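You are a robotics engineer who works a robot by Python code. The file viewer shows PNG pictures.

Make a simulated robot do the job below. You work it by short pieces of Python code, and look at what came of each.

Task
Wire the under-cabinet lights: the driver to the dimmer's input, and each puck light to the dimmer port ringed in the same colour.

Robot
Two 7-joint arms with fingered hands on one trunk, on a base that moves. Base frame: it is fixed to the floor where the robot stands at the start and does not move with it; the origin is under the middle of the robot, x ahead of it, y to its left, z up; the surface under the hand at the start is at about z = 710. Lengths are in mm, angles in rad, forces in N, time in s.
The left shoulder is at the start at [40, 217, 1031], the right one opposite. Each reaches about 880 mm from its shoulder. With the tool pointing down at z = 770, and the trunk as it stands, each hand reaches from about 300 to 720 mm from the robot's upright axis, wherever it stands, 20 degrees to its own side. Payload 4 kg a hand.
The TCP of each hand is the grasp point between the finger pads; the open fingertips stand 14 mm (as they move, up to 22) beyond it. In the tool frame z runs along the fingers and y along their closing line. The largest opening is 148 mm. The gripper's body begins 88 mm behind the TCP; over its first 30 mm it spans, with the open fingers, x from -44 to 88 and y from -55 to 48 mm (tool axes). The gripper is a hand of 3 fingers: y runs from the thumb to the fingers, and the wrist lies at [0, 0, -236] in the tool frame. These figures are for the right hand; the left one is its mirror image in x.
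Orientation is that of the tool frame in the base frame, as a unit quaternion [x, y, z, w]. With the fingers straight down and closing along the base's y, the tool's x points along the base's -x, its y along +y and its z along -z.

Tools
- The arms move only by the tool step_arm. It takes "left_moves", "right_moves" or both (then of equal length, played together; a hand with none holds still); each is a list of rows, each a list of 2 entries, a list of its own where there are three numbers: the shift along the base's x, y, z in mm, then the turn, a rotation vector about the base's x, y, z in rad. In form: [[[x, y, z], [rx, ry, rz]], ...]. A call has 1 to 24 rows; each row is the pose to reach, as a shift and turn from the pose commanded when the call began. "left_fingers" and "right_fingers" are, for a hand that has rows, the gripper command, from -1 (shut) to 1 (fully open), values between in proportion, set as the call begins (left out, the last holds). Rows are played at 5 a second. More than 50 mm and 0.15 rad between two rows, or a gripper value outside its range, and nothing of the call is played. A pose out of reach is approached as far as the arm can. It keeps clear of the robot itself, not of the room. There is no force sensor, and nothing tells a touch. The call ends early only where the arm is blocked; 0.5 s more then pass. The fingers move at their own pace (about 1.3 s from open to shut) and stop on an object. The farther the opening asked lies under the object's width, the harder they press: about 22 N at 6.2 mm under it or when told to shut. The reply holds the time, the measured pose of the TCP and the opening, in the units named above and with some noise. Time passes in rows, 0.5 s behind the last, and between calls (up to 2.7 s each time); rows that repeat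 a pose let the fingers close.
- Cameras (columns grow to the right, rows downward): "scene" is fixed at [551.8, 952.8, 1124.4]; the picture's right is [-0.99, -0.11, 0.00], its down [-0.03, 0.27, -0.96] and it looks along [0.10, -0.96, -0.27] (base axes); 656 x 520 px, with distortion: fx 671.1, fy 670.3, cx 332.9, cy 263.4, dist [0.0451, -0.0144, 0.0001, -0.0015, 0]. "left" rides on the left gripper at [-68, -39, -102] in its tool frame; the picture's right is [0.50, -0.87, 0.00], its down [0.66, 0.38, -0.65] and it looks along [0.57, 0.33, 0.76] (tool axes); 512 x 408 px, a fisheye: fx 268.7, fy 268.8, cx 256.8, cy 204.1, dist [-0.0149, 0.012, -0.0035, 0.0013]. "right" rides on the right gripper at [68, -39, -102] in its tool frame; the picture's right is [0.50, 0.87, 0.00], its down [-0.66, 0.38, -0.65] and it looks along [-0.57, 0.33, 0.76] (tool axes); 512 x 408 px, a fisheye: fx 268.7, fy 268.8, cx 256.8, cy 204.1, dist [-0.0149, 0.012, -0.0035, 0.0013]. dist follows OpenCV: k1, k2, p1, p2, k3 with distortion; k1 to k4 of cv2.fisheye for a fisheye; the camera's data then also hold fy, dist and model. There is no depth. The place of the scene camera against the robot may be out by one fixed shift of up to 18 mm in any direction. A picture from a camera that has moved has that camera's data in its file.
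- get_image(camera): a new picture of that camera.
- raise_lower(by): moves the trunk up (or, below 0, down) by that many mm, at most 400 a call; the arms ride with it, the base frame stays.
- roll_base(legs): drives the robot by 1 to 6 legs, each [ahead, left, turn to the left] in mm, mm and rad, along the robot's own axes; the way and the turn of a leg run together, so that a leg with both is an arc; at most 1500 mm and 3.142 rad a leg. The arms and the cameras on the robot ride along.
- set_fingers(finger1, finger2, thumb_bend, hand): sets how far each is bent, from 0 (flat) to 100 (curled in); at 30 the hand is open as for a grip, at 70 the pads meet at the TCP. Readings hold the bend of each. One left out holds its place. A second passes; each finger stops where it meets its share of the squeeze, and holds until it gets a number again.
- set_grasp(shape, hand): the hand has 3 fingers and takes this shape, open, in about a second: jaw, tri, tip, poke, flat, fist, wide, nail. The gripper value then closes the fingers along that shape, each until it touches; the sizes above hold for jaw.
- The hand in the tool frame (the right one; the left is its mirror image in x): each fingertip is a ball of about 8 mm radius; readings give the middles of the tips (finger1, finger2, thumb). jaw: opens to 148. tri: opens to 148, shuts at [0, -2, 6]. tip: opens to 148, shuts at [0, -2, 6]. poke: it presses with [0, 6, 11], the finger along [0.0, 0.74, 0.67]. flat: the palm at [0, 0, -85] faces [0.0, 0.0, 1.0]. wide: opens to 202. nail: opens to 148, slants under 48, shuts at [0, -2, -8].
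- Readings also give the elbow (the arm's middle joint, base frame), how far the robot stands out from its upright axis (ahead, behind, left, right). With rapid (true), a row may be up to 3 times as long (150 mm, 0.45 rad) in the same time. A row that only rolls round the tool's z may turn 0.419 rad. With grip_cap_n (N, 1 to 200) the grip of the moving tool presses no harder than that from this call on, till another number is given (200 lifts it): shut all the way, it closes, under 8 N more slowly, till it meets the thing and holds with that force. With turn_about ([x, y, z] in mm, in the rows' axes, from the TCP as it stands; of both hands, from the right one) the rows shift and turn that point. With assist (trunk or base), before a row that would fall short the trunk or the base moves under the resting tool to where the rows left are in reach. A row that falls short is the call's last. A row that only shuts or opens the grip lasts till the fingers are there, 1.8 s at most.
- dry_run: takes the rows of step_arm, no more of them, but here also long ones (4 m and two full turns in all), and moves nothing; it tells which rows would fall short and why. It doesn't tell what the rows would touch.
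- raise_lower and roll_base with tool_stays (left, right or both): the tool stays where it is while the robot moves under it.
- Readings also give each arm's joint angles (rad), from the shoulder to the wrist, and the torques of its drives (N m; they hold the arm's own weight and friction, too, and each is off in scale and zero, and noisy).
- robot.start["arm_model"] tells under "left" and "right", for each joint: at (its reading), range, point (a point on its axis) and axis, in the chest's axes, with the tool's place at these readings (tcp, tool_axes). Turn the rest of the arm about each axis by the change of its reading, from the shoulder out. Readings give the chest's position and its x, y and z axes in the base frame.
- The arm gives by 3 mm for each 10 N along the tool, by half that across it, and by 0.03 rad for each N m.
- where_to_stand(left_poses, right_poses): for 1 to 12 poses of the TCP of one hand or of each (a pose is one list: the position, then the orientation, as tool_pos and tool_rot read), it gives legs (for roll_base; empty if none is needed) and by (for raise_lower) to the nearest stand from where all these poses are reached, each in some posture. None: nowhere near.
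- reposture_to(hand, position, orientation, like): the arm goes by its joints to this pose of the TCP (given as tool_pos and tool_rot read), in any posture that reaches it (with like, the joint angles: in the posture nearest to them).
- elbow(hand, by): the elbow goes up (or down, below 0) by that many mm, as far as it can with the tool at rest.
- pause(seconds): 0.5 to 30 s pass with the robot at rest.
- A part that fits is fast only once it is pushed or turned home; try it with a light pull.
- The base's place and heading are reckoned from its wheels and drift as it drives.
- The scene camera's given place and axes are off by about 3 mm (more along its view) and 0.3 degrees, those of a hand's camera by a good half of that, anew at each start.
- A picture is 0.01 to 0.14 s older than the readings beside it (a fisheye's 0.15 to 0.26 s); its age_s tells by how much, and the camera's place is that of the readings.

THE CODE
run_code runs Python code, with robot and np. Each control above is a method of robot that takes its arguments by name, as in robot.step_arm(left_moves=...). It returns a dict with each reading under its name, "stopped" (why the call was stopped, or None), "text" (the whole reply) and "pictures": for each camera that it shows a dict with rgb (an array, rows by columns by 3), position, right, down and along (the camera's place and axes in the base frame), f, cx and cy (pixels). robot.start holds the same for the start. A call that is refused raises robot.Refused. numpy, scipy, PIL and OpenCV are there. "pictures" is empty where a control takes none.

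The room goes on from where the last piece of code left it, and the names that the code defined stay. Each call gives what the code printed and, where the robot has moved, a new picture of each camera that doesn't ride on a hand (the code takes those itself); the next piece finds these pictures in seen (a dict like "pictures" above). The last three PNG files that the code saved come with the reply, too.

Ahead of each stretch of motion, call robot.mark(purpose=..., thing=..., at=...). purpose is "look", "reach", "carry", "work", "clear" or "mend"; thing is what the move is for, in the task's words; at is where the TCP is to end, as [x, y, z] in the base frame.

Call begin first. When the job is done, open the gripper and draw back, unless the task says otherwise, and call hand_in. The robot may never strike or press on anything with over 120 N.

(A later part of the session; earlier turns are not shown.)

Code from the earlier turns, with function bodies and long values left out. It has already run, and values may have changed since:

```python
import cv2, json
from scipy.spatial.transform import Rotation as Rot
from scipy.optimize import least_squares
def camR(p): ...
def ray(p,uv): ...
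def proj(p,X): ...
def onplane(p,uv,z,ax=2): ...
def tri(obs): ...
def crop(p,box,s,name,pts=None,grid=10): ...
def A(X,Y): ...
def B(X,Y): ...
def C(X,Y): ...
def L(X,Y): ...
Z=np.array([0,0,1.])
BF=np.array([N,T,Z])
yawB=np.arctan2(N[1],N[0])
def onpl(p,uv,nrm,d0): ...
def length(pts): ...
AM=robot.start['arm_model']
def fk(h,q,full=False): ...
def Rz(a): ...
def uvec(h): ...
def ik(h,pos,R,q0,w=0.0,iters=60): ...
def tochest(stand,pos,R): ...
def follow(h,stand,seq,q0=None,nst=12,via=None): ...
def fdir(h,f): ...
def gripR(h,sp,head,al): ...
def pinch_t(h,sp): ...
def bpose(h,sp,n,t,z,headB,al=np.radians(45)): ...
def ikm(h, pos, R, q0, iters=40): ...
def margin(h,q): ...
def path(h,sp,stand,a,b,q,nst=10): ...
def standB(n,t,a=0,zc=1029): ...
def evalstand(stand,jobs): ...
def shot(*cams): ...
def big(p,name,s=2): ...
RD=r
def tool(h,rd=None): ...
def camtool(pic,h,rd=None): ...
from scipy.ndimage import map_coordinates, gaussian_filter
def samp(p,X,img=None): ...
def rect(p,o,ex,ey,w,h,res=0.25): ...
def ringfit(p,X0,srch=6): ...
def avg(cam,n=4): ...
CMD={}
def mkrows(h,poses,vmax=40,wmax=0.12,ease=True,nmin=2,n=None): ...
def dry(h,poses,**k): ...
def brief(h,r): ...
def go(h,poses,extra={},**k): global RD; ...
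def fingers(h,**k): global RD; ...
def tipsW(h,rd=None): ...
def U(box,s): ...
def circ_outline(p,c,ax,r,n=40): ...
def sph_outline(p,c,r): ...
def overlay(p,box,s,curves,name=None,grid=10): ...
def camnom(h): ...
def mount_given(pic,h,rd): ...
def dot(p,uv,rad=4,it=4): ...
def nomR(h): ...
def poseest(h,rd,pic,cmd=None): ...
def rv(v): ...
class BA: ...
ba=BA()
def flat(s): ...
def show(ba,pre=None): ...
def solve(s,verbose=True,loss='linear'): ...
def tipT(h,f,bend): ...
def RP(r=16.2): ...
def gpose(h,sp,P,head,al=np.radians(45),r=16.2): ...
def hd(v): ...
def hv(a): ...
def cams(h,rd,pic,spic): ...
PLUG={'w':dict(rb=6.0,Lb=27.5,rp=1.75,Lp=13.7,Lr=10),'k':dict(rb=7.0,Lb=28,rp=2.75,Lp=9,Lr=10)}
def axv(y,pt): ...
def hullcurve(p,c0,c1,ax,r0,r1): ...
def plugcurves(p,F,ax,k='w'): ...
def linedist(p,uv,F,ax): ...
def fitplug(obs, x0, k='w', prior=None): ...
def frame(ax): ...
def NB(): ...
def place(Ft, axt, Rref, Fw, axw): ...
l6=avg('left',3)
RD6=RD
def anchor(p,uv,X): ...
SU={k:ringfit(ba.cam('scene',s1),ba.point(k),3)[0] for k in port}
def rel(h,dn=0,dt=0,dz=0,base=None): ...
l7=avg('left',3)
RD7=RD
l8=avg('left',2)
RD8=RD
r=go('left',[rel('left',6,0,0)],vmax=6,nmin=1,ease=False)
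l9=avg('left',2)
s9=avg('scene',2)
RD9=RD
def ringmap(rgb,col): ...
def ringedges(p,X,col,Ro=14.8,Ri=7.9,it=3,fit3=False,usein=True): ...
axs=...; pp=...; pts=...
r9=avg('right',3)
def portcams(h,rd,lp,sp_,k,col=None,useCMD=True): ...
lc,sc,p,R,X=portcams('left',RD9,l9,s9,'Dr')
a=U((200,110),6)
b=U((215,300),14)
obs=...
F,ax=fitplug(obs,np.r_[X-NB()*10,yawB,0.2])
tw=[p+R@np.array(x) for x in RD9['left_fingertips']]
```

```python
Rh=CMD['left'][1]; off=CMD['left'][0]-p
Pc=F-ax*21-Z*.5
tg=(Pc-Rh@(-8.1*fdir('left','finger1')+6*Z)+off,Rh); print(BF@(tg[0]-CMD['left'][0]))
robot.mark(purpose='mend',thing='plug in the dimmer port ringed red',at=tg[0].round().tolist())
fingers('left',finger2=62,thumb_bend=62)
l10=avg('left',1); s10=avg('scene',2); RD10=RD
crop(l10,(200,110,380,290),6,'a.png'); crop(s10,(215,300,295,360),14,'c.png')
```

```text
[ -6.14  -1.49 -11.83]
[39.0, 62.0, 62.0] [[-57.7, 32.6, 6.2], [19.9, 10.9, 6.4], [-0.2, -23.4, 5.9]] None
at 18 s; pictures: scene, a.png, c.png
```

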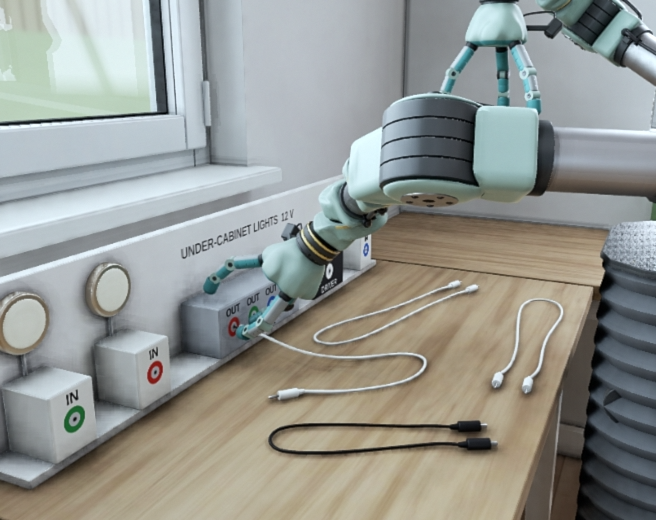

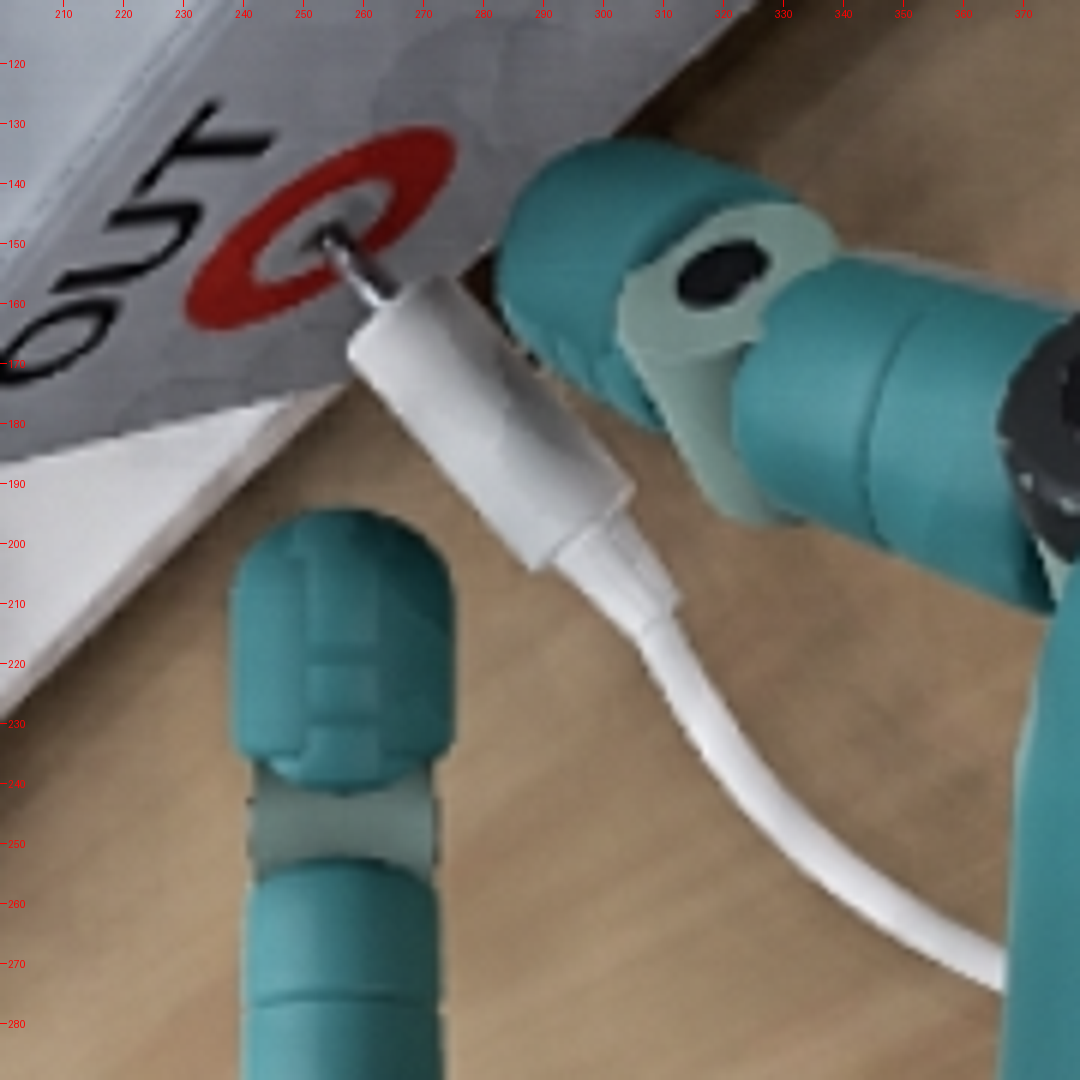

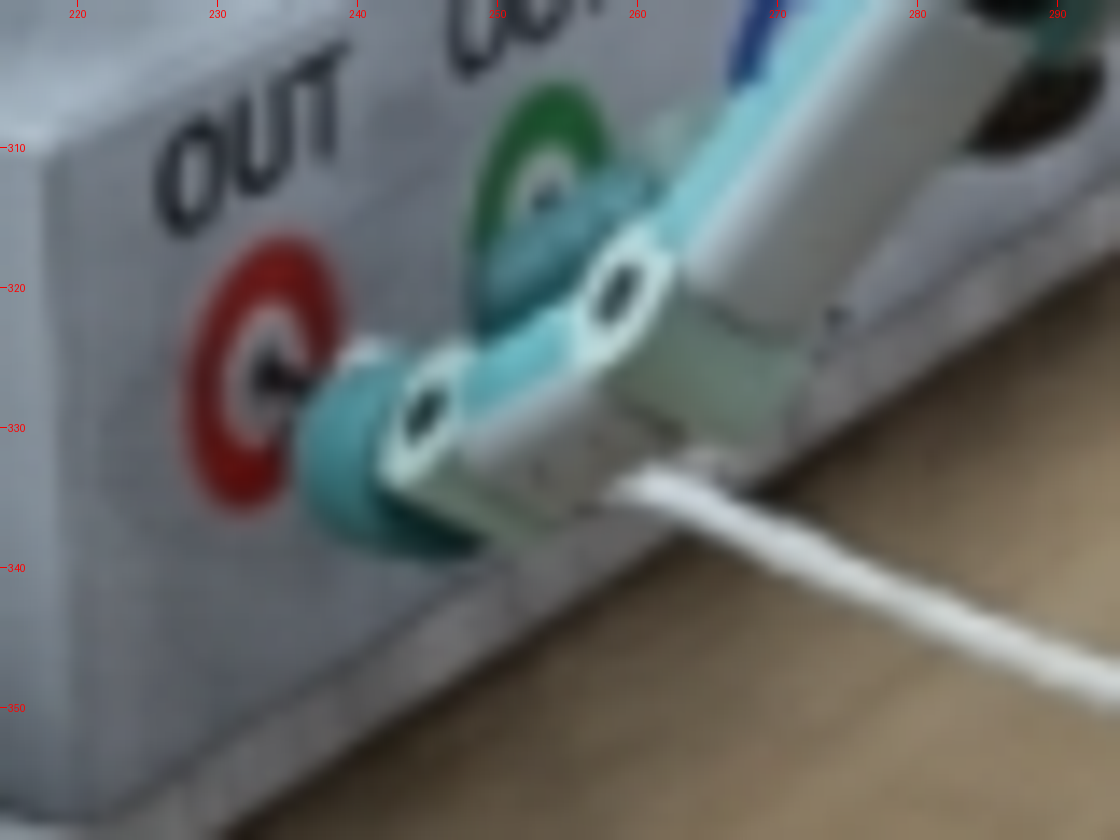

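```python
lc,sc,p,R,X=portcams('left',RD10,l10,s10,'Dr')
obs=[(lc,'e',a(661,620),1.),(lc,'axis',a(328,232),.5),(lc,'f',a(400,314),.5),(lc,'r',a(585,530),.5),(lc,'side',a(355,362),.4),(lc,'side',a(530,562),.4),(lc,'side',a(460,285),.5),(lc,'side',a(628,480),.4),
     (sc,'axis',b(660,485),.5),(sc,'axis',SU['Dr'],.3),(sc,'side',b(370,342),.5)]
F,ax=fitplug(obs,np.r_[X-NB()*10,yawB,0.2])
print('F-port',BF@(F-X),'tip',BF@(F+13.7*ax-X))
tw=[p+R@np.array(x) for x in RD10['left_fingertips']]
for x in tw[1:]: print('tip rel',frame(ax).T@(x-F))
overlay(sc,(222,310,282,345),18,plugcurves(sc,F,ax)+[sph_outline(sc,x,8) for x in tw],'a.png')
overlay(lc,(220,120,330,230),9,plugcurves(lc,F,ax)+[sph_outline(lc,x,8) for x in tw],'b.png')
```

```text
ring [253.37 148.29] [14.9   7.69] 140 0.2
cam shift [ 1.2  -0.93 -0.07]
F [735.14 294.56 760.33] yawB 3.5 pitch 6.8 sd [0.21 0.19 0.29] [0.62 0.93] res [ 0.7  0.6 -0.1 -2.7 -3.   2.4  2.4 -0.5 -1.8 -0.8 -1.4 -0.6 -0.9  0.8]
F-port [-9.07 -0.67 -1.6 ] tip [4.51 0.16 0.03]
tip rel [-16.97  19.48   7.28]
tip rel [-12.27 -20.     7.1 ]
at 18 s; pictures: a.png, b.png
```

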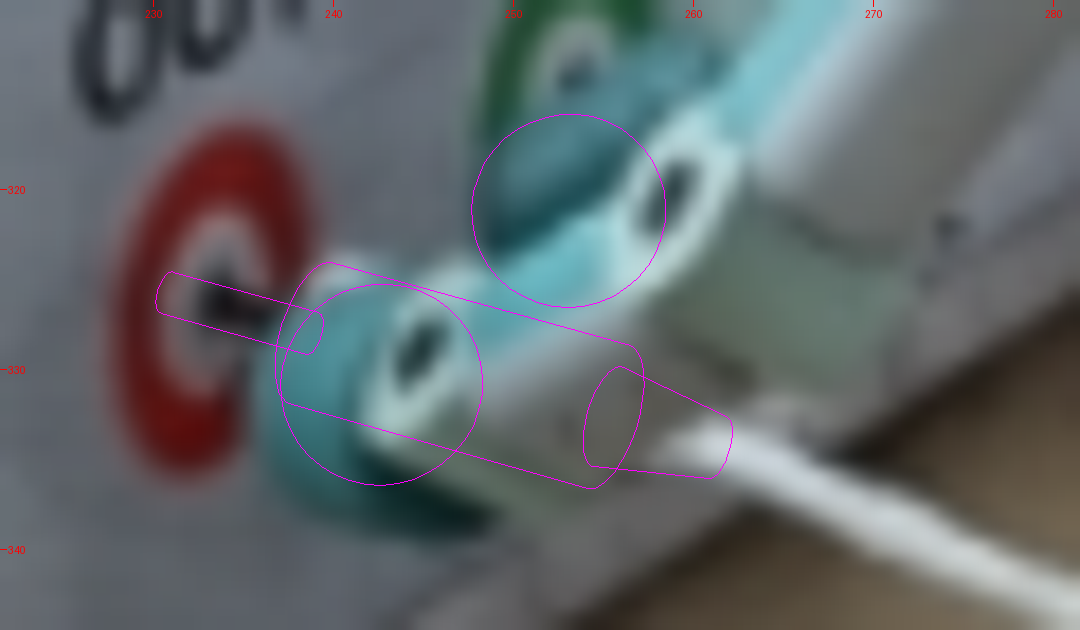

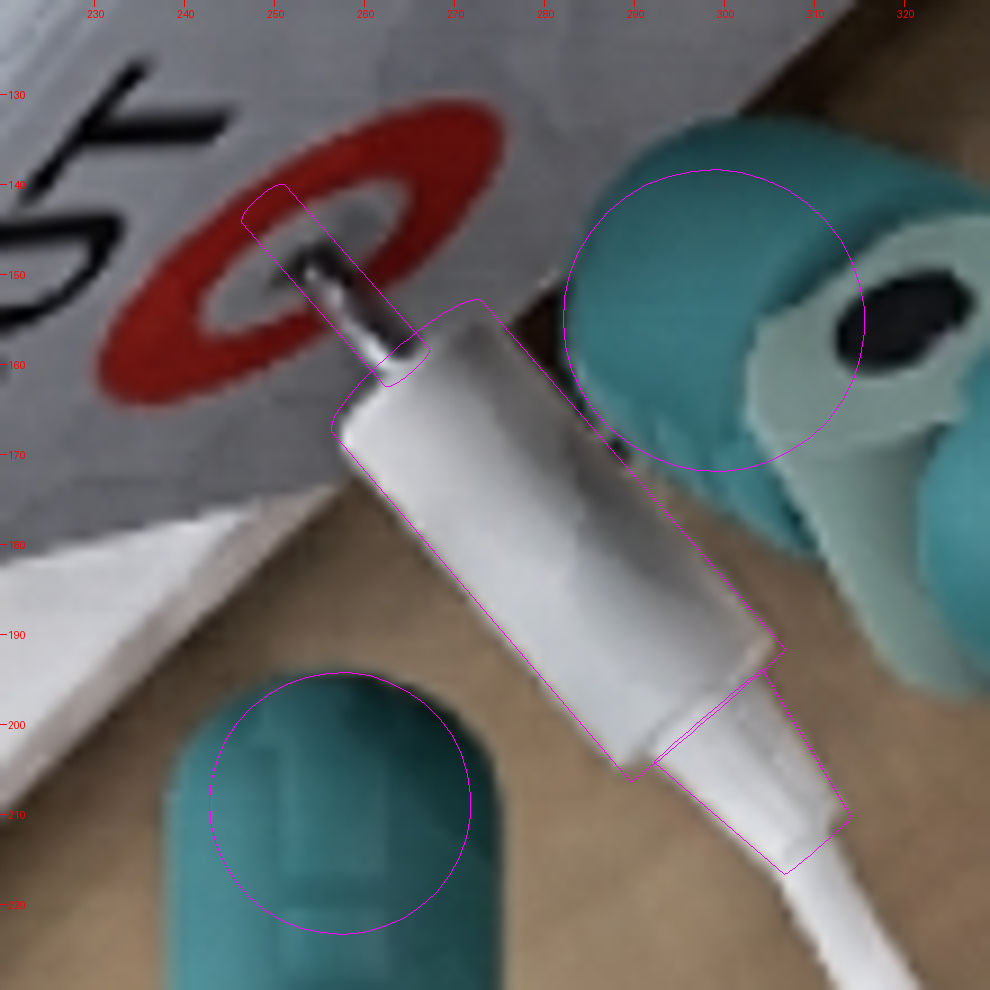

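```python
PLUG['w'].update(rb=5.75,Lb=26,Lp=14)
off=CMD['left'][0]-p
Pc=F-ax*19.5
tg=(Pc-Rh@(-8.1*fdir('left','finger1')+6*Z)+off,Rh); print(BF@(tg[0]-CMD['left'][0]),BF@off)
fingers('left',finger1=33)
r=go('left',[tg],vmax=8)
r=fingers('left',finger2=70,thumb_bend=70); print(r['left_joint torques'])
l11=avg('left',1); s11=avg('scene',2); RD11=RD
print(tipsW('left')@BF.T)
crop(l11,(200,110,380,290),6,'a.png'); crop(s11,(200,280,295,360),12,'c.png')
```

```text
[ -6.38  -0.94 -10.24] [-0.26  0.1  -0.19]
[33.0, 62.0, 62.0] [[-65.6, 38.0, 6.0], [19.9, 10.9, 6.4], [-0.2, -23.4, 5.9]] None
left stopped None pos [774.4  38.5 768.8] err(n,t,z) [ 0.59 -1.13  1.07] roterr [-5.95 -2.27 -2.87] q [1.669, 0.504, -2.019, 1.555, -2.637, 1.215, -0.84] bend [33.0, 62.0, 62.0]
[33.0, 63.0, 72.0] [[-65.6, 38.0, 6.0], [12.9, 13.1, 10.3], [0.4, -4.3, 4.3]] None
[14.58, 0.68, 8.57, -3.06, -1.32, 0.18, -0.02]
[[775.09 303.02 813.81]
 [716.51 310.6  756.26]
 [717.87 289.15 762.03]]
at 22 s; pictures: scene, a.png, c.png
```

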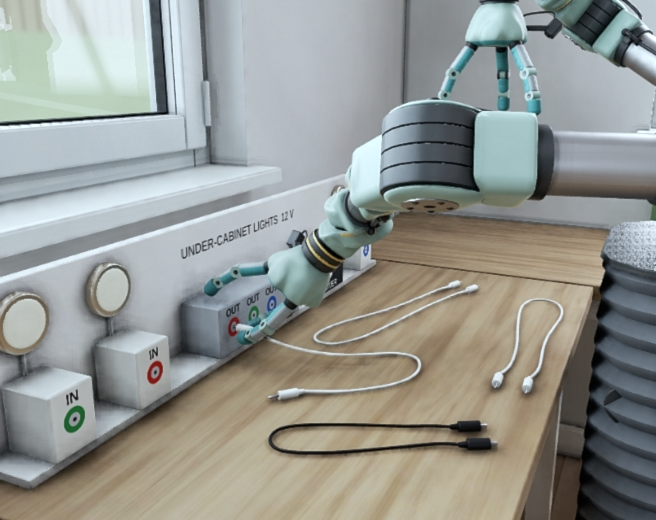

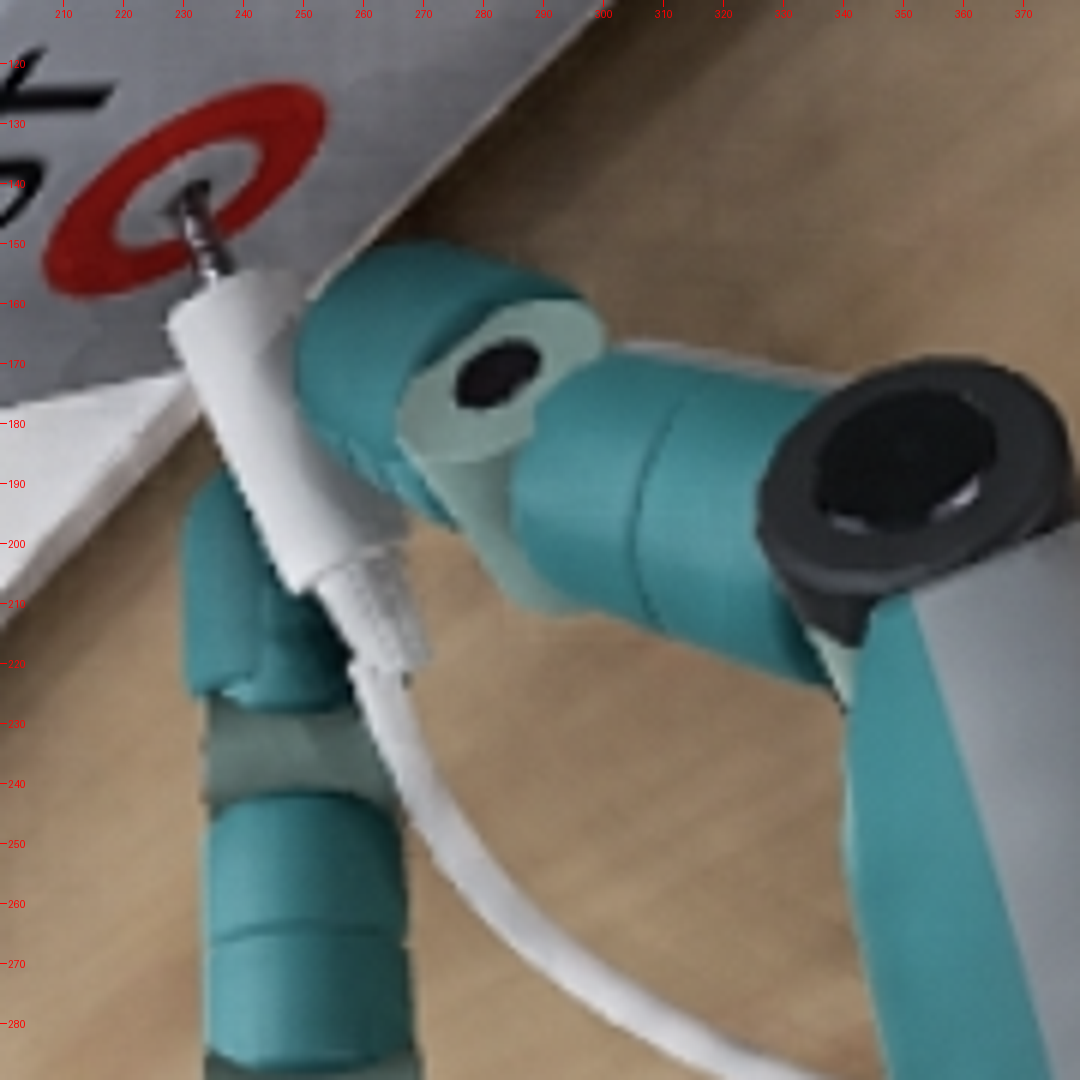

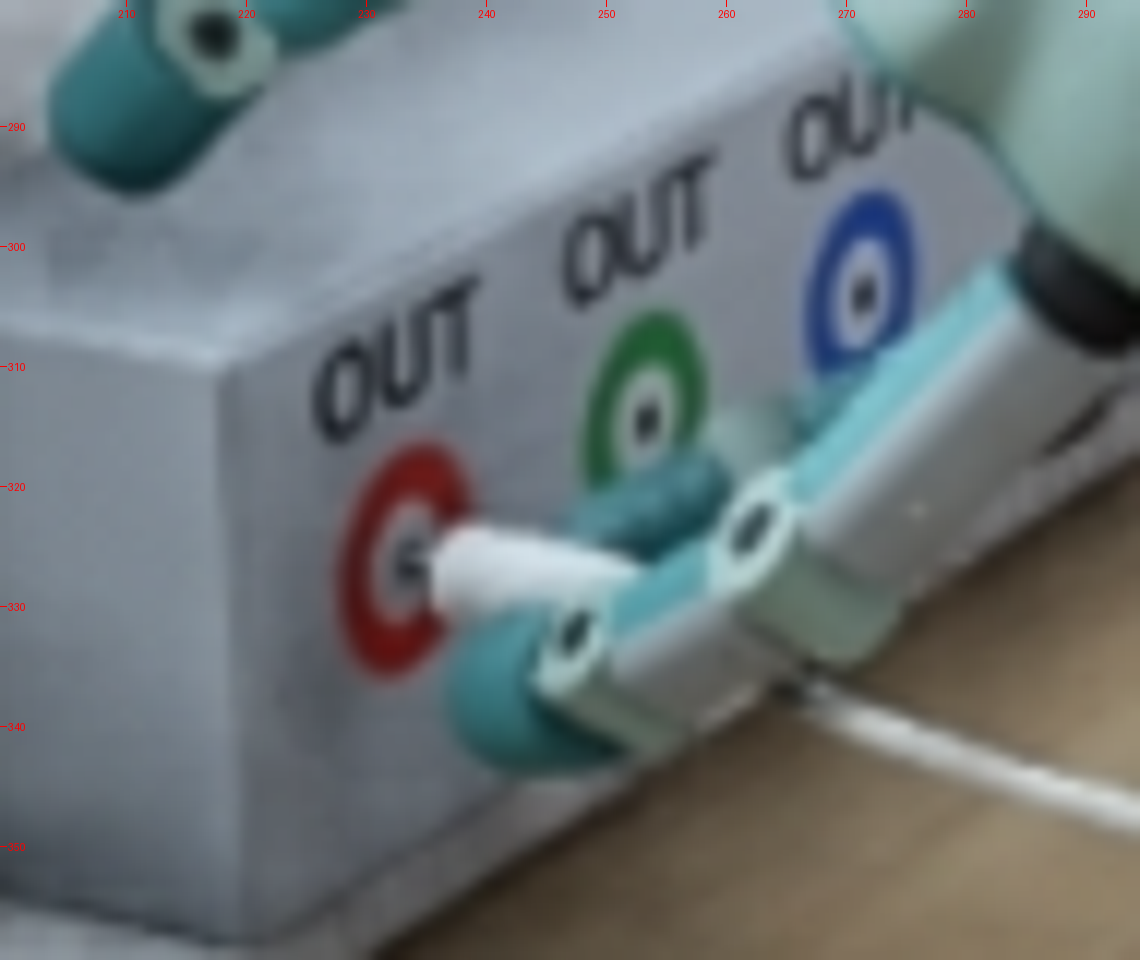

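```python
lc,sc,p,R,X=portcams('left',RD11,l11,s11,'Dr')
b=U((200,280),12)
obs=[(lc,'e',a(392,668),1.),(lc,'axis',a(194,205),.5),(lc,'f',a(226,296),.7),(lc,'r',a(352,570),.6),(lc,'side',a(172,340),.4),(lc,'side',a(287,580),.4),(lc,'side',a(408,530),.6),
     (sc,'axis',b(800,686),1.),(sc,'axis',SU['Dr'],.3),(sc,'side',b(480,526),.4),(sc,'side',b(620,556),.4)]
F,ax=fitplug(obs,np.r_[X-NB()*10,yawB,0.])
print('F-port',BF@(F-X),'tip',BF@(F+14*ax-X))
tw=[p+R@np.array(x) for x in RD11['left_fingertips']]
for x in tw[1:]: print('tip rel',frame(ax).T@(x-F))
print('spare',BF@tw[0], 'off',BF@(CMD['left'][0]-p))
overlay(sc,(222,310,282,345),18,plugcurves(sc,F,ax)+[sph_outline(sc,x,8) for x in tw],'a.png')
overlay(lc,(200,120,310,230),9,plugcurves(lc,F,ax)+[sph_outline(lc,x,8) for x in tw],'b.png')
```

```text
ring [230.82 141.91] [14.58  7.47] 140 0.2
cam shift [ 0.37 -0.79 -0.36]
F [734.59 297.05 762.55] yawB -10.4 pitch -1.2 sd [0.23 0.22 0.25] [0.75 0.82] res [ 1.4  1.3 -1.6  0.5 -0.8 -0.  -0.7  1.6 -1.6 -0.5  1.8  0.8  0.4  1.7]
F-port [-9.61  1.83  0.62] tip [ 4.15 -0.69  0.34]
tip rel [-19.47  10.19  -6.53]
tip rel [-14.37 -10.67  -0.7 ]
spare [775.74 302.97 813.95] off [0.58 1.36 0.72]
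at 22 s; pictures: a.png, b.png
```

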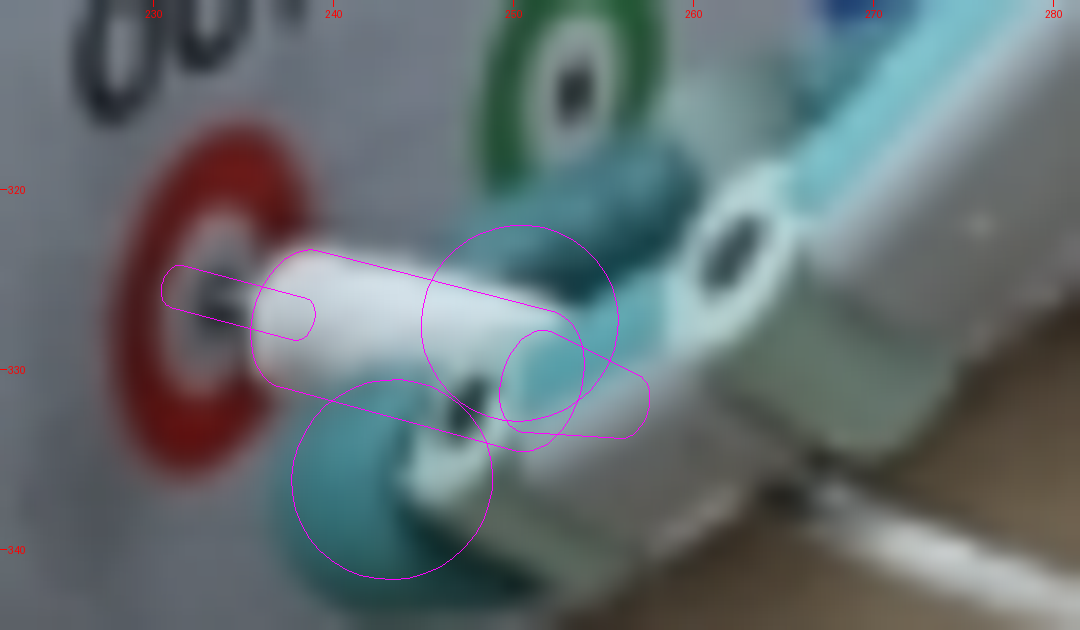

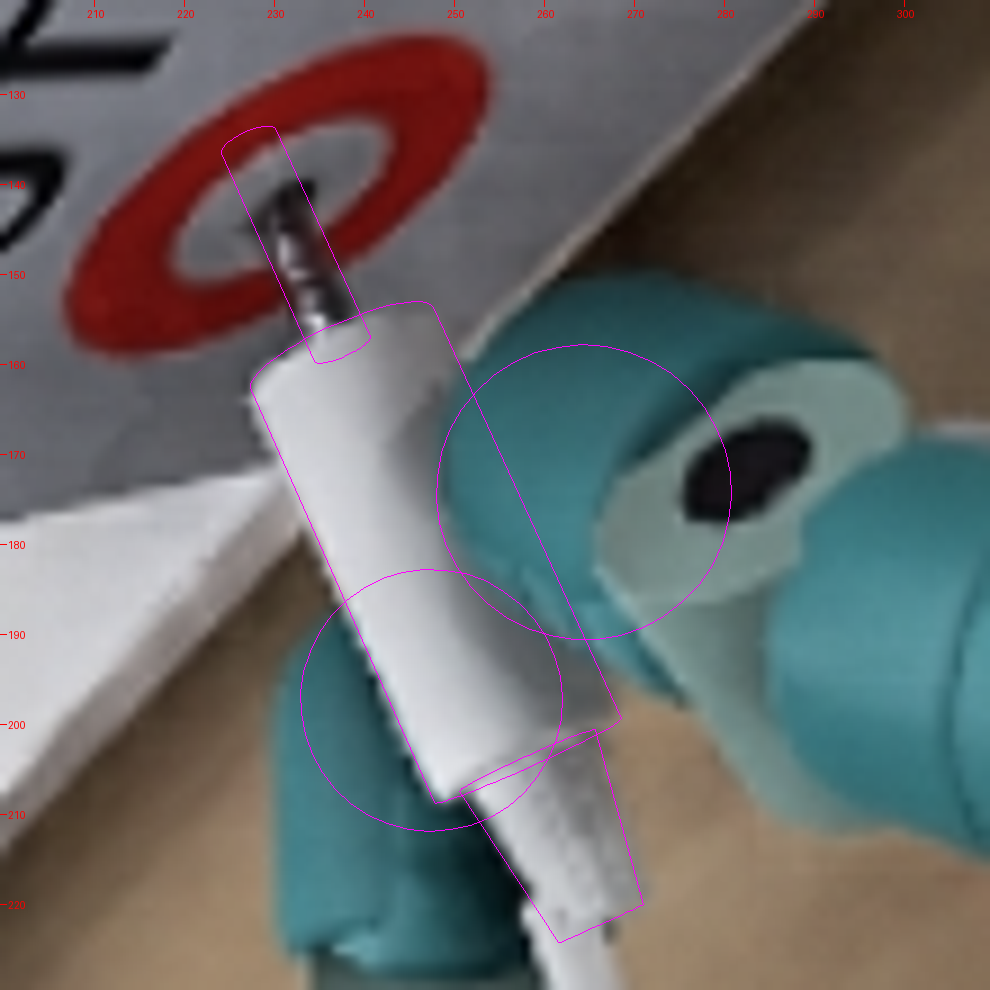

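```python
robot.mark(purpose='work',thing='plug into the dimmer port ringed red',at=rel('left',12,-4.6,-.5)[0].round().tolist())
r=go('left',[rel('left',0.5,-4.4,-.5),rel('left',7,-4.6,-.5)],vmax=3.5)
print(r['left_joint torques'],r['left_fingertips'])
l12=avg('left',1); s12=avg('scene',2); RD12=RD
crop(l12,(200,110,320,230),9,'a.png'); crop(s12,(200,280,295,360),12,'c.png')
```

```text
left stopped None pos [779.7  33.4 766.2] err(n,t,z) [ 0.27  0.4  -1.03] roterr [-5.07 -0.15  0.36] q [1.66, 0.483, -2.012, 1.515, -2.62, 1.201, -0.855] bend [33.0, 71.0, 68.0]
[15.2, 0.01, 9.73, -1.14, -1.42, -0.4, 0.05] [[-65.6, 38.0, 6.0], [7.0, 1.2, 5.5], [0.2, -17.5, 9.8]]
at 24 s; pictures: scene, a.png, c.png
```

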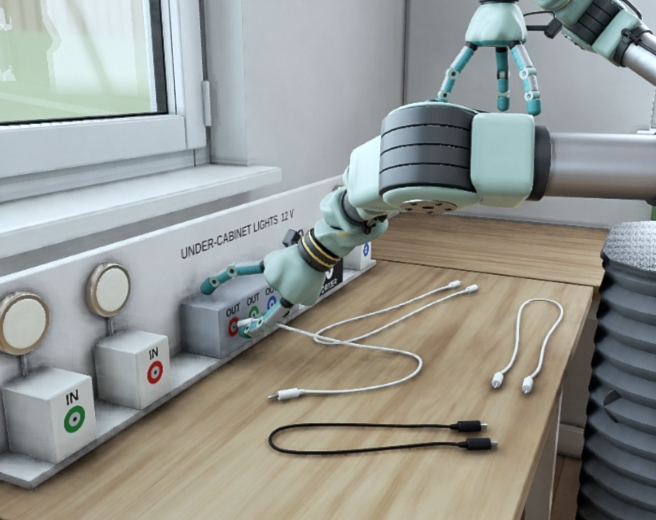

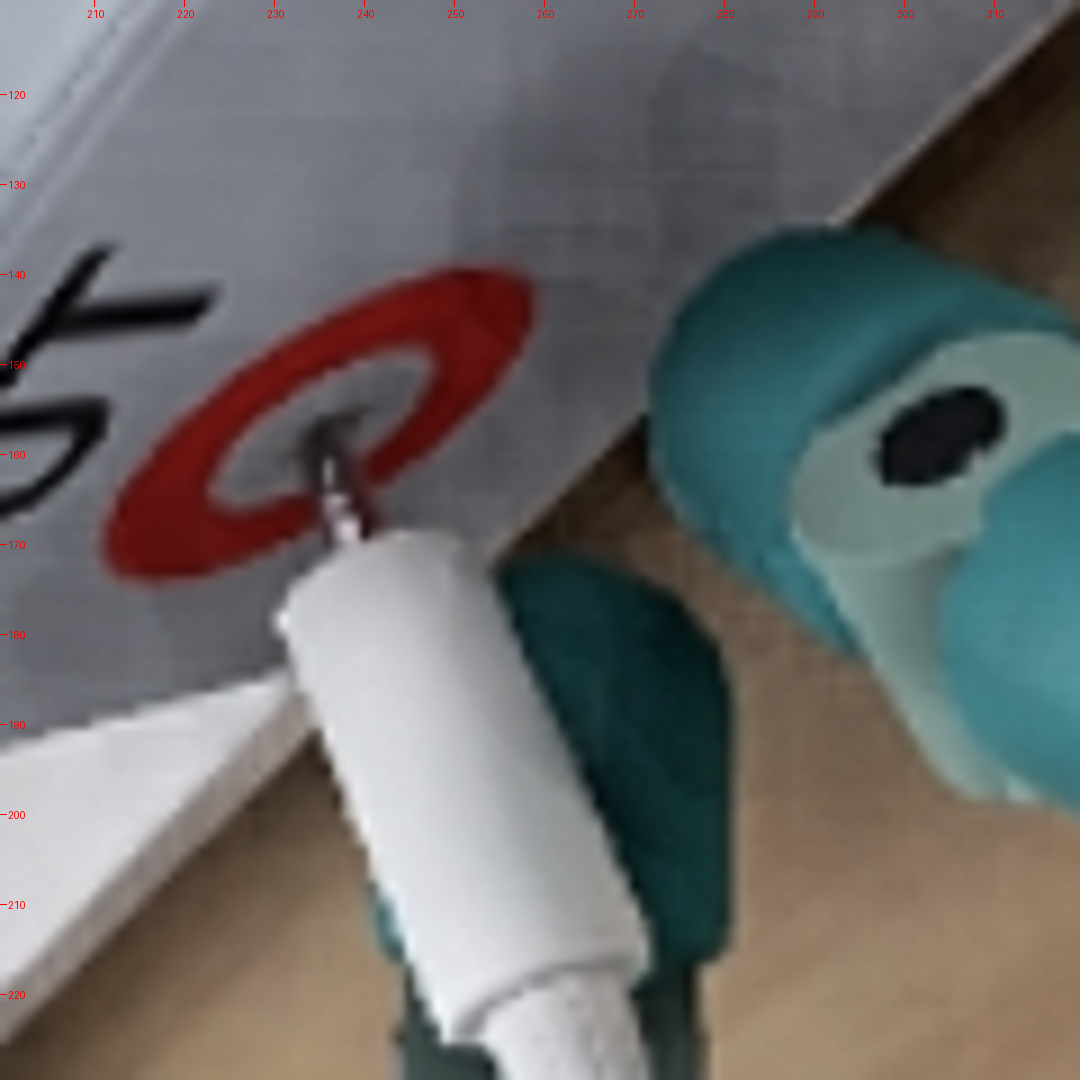

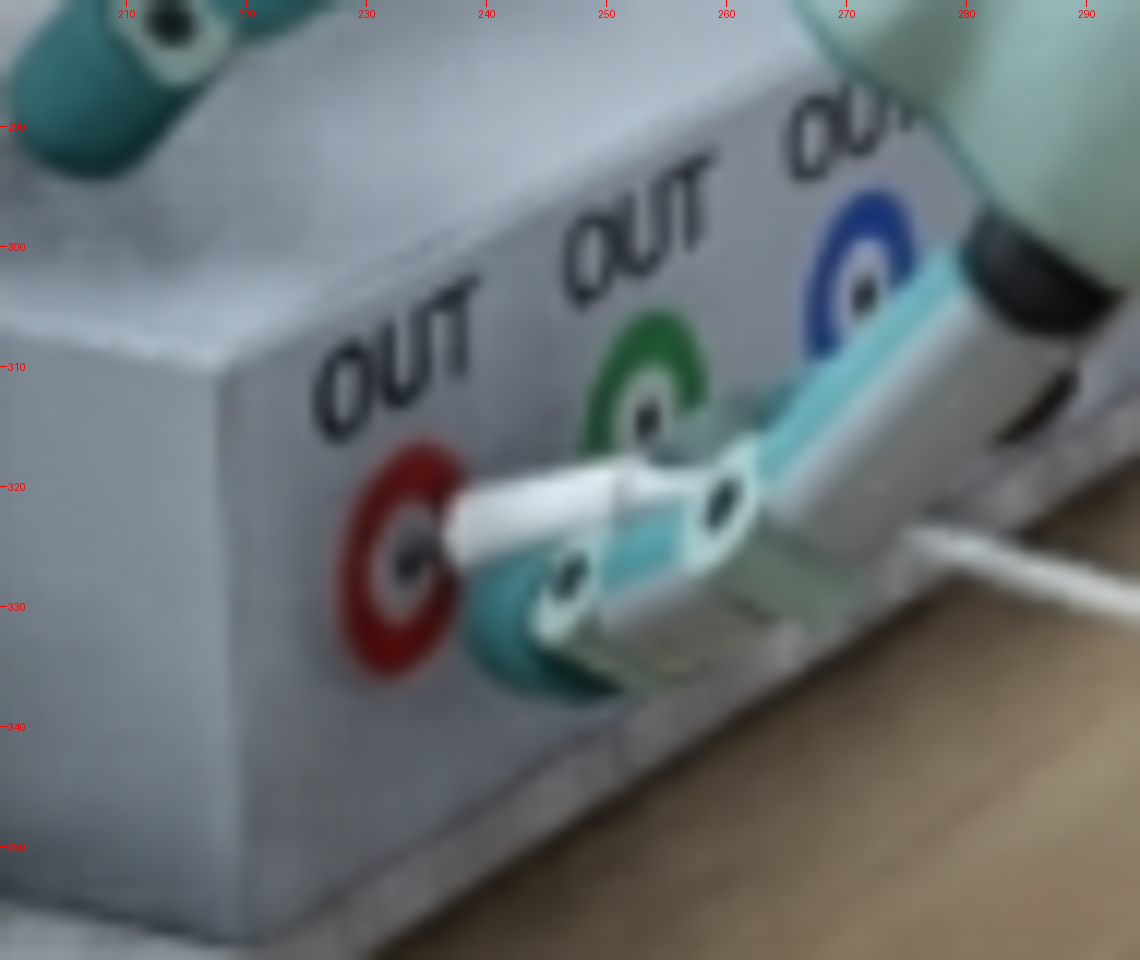

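```python
big(l12,'a.png')
lc,sc,p,R,X=portcams('left',RD12,l12,s12,'Dr')
a=U((200,110),9)
obs=[(lc,'axis',a(322,440),.5),(lc,'f',a(377,590),1),(lc,'r',a(550,1010),1),(lc,'side',a(290,660),.5),(lc,'side',a(435,1020),.5),(lc,'side',a(505,590),.5),(lc,'side',a(640,930),.5),
     (sc,'r',b(622,492),.7),(sc,'axis',SU['Dr'],.3),(sc,'side',b(470,492),.4),(sc,'side',b(610,460),.4)]
F,ax=fitplug(obs,np.r_[X-NB()*10,yawB,-0.3])
print('F-port',BF@(F-X),'tip',BF@(F+14*ax-X))
tw=[p+R@np.array(x) for x in RD12['left_fingertips']]
for x in tw[1:]: print('tip rel',frame(ax).T@(x-F), BF@(x-X))
overlay(sc,(222,310,282,345),18,plugcurves(sc,F,ax)+[sph_outline(sc,x,8) for x in tw],'b.png')
for al in (60,70,80,85):
    R_=gripR('left','finger1',yawB,np.radians(al)); dry('left',[(X-NB()*28-R_@(Z*6),R_)])
q=np.array(RD['left_joint angles']); stand=(49.2,81.6,-0.34,1029)
for al in range(45,91,5):
    R_=gripR('left','finger1',yawB,np.radians(al)); pc,Rc=tochest(stand,X-NB()*28-R_@(Z*6),R_); q,o=ik('left',pc,Rc,q); print(al,o,q,fk('left',q,True)[2][3])
```

```text
ring [235.41 157.34] [14.89  7.74] 141 0.21
cam shift [ 1.02 -0.46  0.12]
F [733.01 294.65 766.29] yawB 3.0 pitch -19.7 sd [0.36 0.26 0.3 ] [1.  0.9] res [ 0.1  0.6  0.  -0.7 -1.7  1.5 -0.8  1.9 -0.1  4.3  1.   0.7  0.7  0.5]
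F-port [-11.2   -0.57   4.36] tip [ 1.96  0.11 -0.35]
tip rel [-6.08 -0.21 -9.97] [-20.26  -1.25  -2.98]
tip rel [ -1.44 -19.57 -14.25] [-16.34 -20.43  -8.57]
4 left hand would fall short: row 3, 4 (row 3: joint 5 at its end (1 is at the shoulder); short by 5.0 mm and 0.105 rad; another posture of the arm reaches the last pose; with assist the robot looks for a place from which the rows are in reach)
left fingertips at the last pose, as now bent (base frame): [[809.0, 29.0, 828.0], [773.0, 47.0, 758.0], [769.0, 34.0, 757.0]]
6 left hand would fall short: row 3, 4, 5, 6 (row 3: joint 5 at its end (1 is at the shoulder); short by 3.0 mm and 0.07 rad; another posture of the arm reaches the last pose; with assist the robot looks for a place from which the rows are in reach)
left fingertips at the last pose, as now bent (base frame): [[798.0, 33.0, 834.0], [773.0, 46.0, 758.0], [770.0, 34.0, 757.0]]
7 left hand would fall short: row 3, 4, 5, 6, 7 (row 3: joint 3, 5 at its end (1 is at the shoulder); short by 2.0 mm and 0.087 rad; another posture of the arm reaches the last pose; with assist the robot looks for a place from which the rows are in reach)
left fingertips at the last pose, as now bent (base frame): [[786.0, 38.0, 837.0], [774.0, 46.0, 758.0], [771.0, 34.0, 757.0]]
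8 left hand would fall short: row 3, 4, 5, 6, 7, 8 (row 3: joint 5 at its end (1 is at the shoulder); short by 2.0 mm and 0.087 rad; another posture of the arm reaches the last pose; with assist the robot looks for a place from which the rows are in reach)
left fingertips at the last pose, as now bent (base frame): [[780.0, 40.0, 838.0], [774.0, 46.0, 758.0], [771.0, 34.0, 757.0]]
45 True [ 1.64  0.6  -2.01  1.6  -2.67  1.03 -0.91] [352.74 399.55  10.82]
50 False [ 1.8   0.5  -2.35  1.65 -2.81  0.89 -0.46] [361.82 373.88  55.91]
55 False [ 1.92  0.45 -2.52  1.66 -2.81  0.79 -0.25] [359.94 358.7   94.8 ]
60 False [ 1.96  0.48 -2.52  1.67 -2.81  0.8  -0.25] [351.59 369.02 106.34]
65 False [ 2.    0.53 -2.52  1.69 -2.81  0.82 -0.27] [339.92 384.79 116.17]
70 False [ 2.08  0.5  -2.52  1.71 -2.81  0.81 -0.18] [333.51 376.7  141.68]
75 False [ 2.08  0.43 -2.52  1.7  -2.81  0.85 -0.11] [343.44 351.68 146.53]
80 False [ 1.86  0.29 -2.52  1.57 -2.81  1.01 -0.25] [382.5  304.75  79.23]
85 False [ 1.85  0.26 -2.52  1.55 -2.81  1.07 -0.25] [385.93 292.9   76.42]
90 False [ 1.83  0.22 -2.52  1.52 -2.81  1.13 -0.24] [389.43 279.49  72.38]
at 24 s; pictures: scene, a.png, b.png
```

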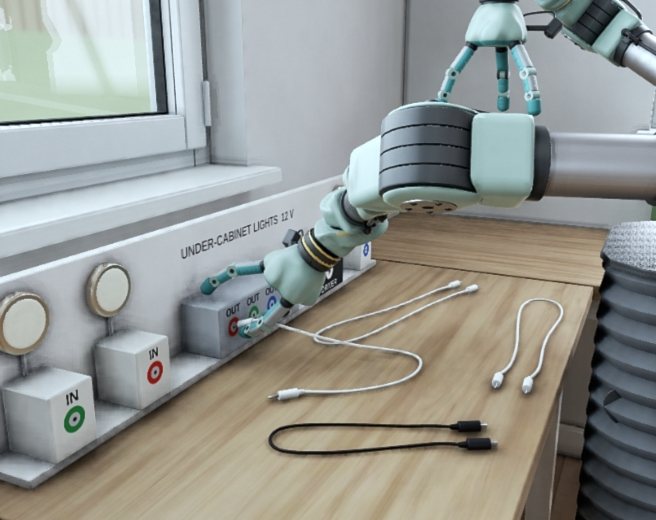

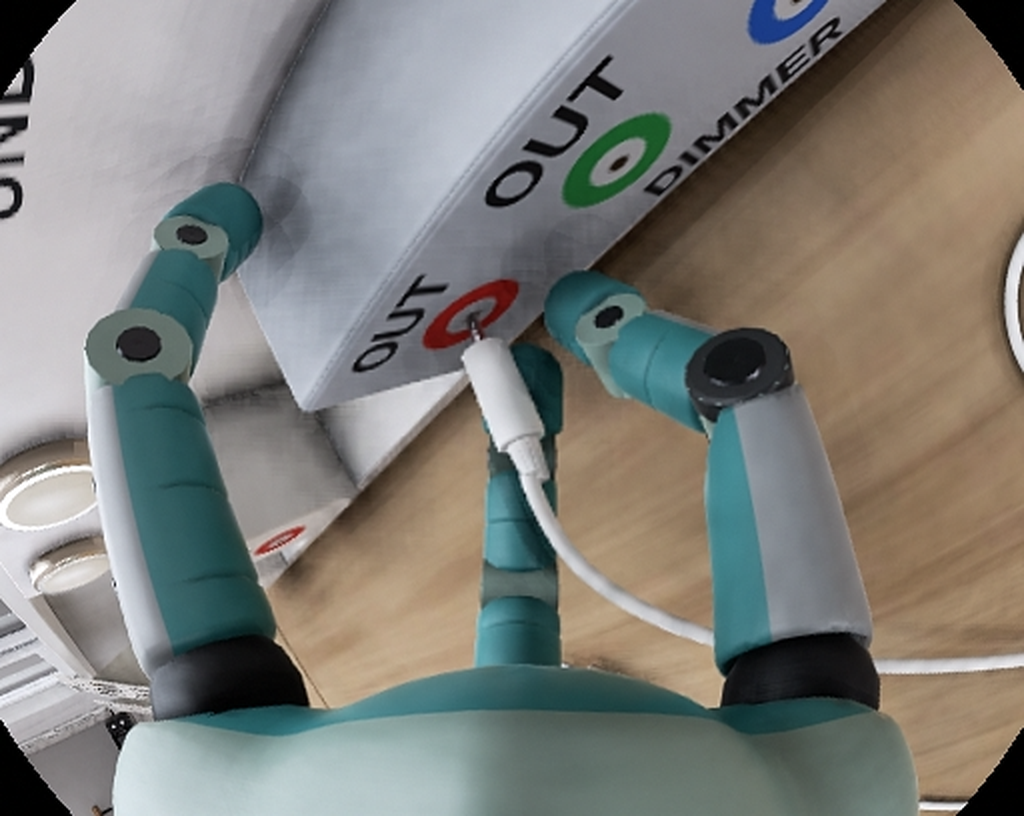

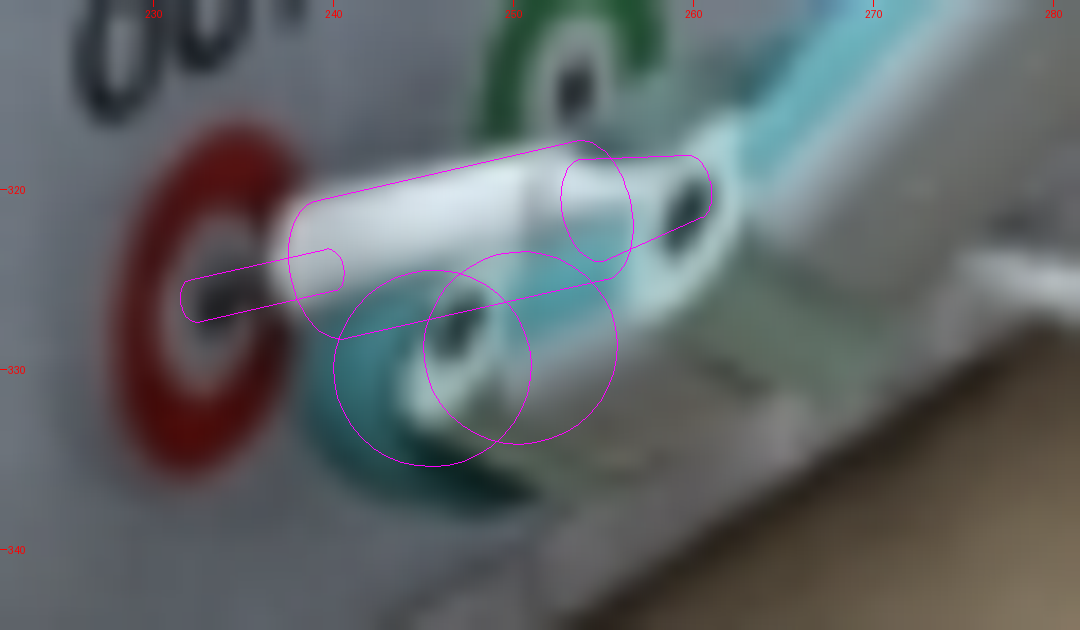

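```python
def cpose(h,sp,P,head,al):
    R=gripR(h,sp,head,np.radians(al)); return np.array(P)-R@(Z*6),R
def sols(h,stand,pos,R,n=40,seed=0):
    rng=np.random.default_rng(seed); rg=np.array(AM[h]['range']); out=[]
    pc,Rc=tochest(stand,pos,R)
    for i in range(n):
        q0=np.r_[1.6,0.5,-2.0,1.6,rng.uniform(-2.8,2.8,3)]
        q,o=ikm(h,pc,Rc,q0,80)
        if o and not any(np.abs(q[4:]-x[4:]).max()<.8 for x in out): out.append(q)
    return out
for zc in (1029,900):
    stand=(49.2,81.6,-0.34,zc); print('zc',zc)
    for al in (45,62,80):
        for q in sols('left',stand,*cpose('left','finger1',X-NB()*28,yawB,al),n=14):
            pts=fk('left',q,True)[2]; print(al,q,round(margin('left',q),2),'elb',pts[3].round(0),'z5..7',(pts[4:,2]+zc).round(0))
```

```text
zc 1029
45 [ 0.7   0.04 -0.09  1.6   2.59  1.83 -2.58] 0.27 elb [ 294.  226. -259.] z5..7 [807. 933. 894.]
45 [ 1.21  0.63 -1.32  1.6   1.02 -1.38  2.5 ] 0.51 elb [ 331.  409. -100.] z5..7 [925. 933. 894.]
45 [ 1.72  0.56 -2.16  1.6  -2.63  0.94 -0.78] 0.23 elb [357. 389.  34.] z5..7 [1024.  933.  894.]
62 [ 1.71  0.53 -2.35  1.72  0.47 -1.1  -2.81] 0.19 elb [362. 382.  27.] z5..7 [999. 875. 850.]
62 [ 0.52  0.07 -0.12  1.72  2.74  1.37 -2.34] 0.12 elb [ 243.  238. -301.] z5..7 [760. 875. 850.]
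62 [ 0.9   0.62 -1.06  1.72  0.5  -1.29  2.5 ] 0.5 elb [ 290.  408. -181.] z5..7 [847. 875. 850.]
80 [ 1.46  0.58 -2.2   1.69  0.11 -1.41 -2.62] 0.37 elb [351. 395. -50.] z5..7 [920. 804. 794.]
80 [ 1.24  0.66 -1.83  1.7   2.43  1.31 -0.51] 0.43 elb [ 322.  419. -104.] z5..7 [880. 804. 795.]
80 [ 0.62  0.53 -0.83  1.69 -0.11 -1.    2.49] 0.51 elb [ 241.  383. -252.] z5..7 [771. 804. 794.]
zc 900
45 [ 0.97  0.16 -0.24  1.64  2.54  2.23 -2.64] 0.32 elb [ 350.  267. -180.] z5..7 [778. 933. 894.]
45 [ 1.52  0.66 -1.39  1.64  1.33 -1.53  2.53] 0.47 elb [343. 415.  -9.] z5..7 [904. 933. 894.]
45 [ 1.95  0.6  -2.08  1.64 -2.35  1.06 -1.07] 0.48 elb [335. 399. 106.] z5..7 [988. 933. 894.]
62 [ 2.07  0.51 -2.45  1.84  0.72 -0.99 -2.92] 0.08 elb [334. 378. 139.] z5..7 [992. 875. 850.]
62 [ 0.75  0.07 -0.11  1.84  2.59  1.82 -2.54] 0.27 elb [ 308.  237. -244.] z5..7 [716. 875. 850.]
62 [ 1.14  0.65 -1.02  1.84  0.85 -1.56  2.51] 0.49 elb [ 321.  417. -111.] z5..7 [812. 875. 850.]
80 [ 1.8   0.63 -2.25  1.9   0.36 -1.39 -2.72] 0.28 elb [342. 411.  53.] z5..7 [906. 804. 794.]
80 [ 1.56  0.73 -1.89  1.9   2.7   1.37 -0.65] 0.16 elb [328. 437.  -9.] z5..7 [861. 804. 794.]
80 [ 0.89  0.63 -0.9   1.9   0.3  -1.32  2.49] 0.51 elb [ 288.  412. -179.] z5..7 [739. 804. 794.]
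at 24 s; pictures: none, as the robot has not moved
```

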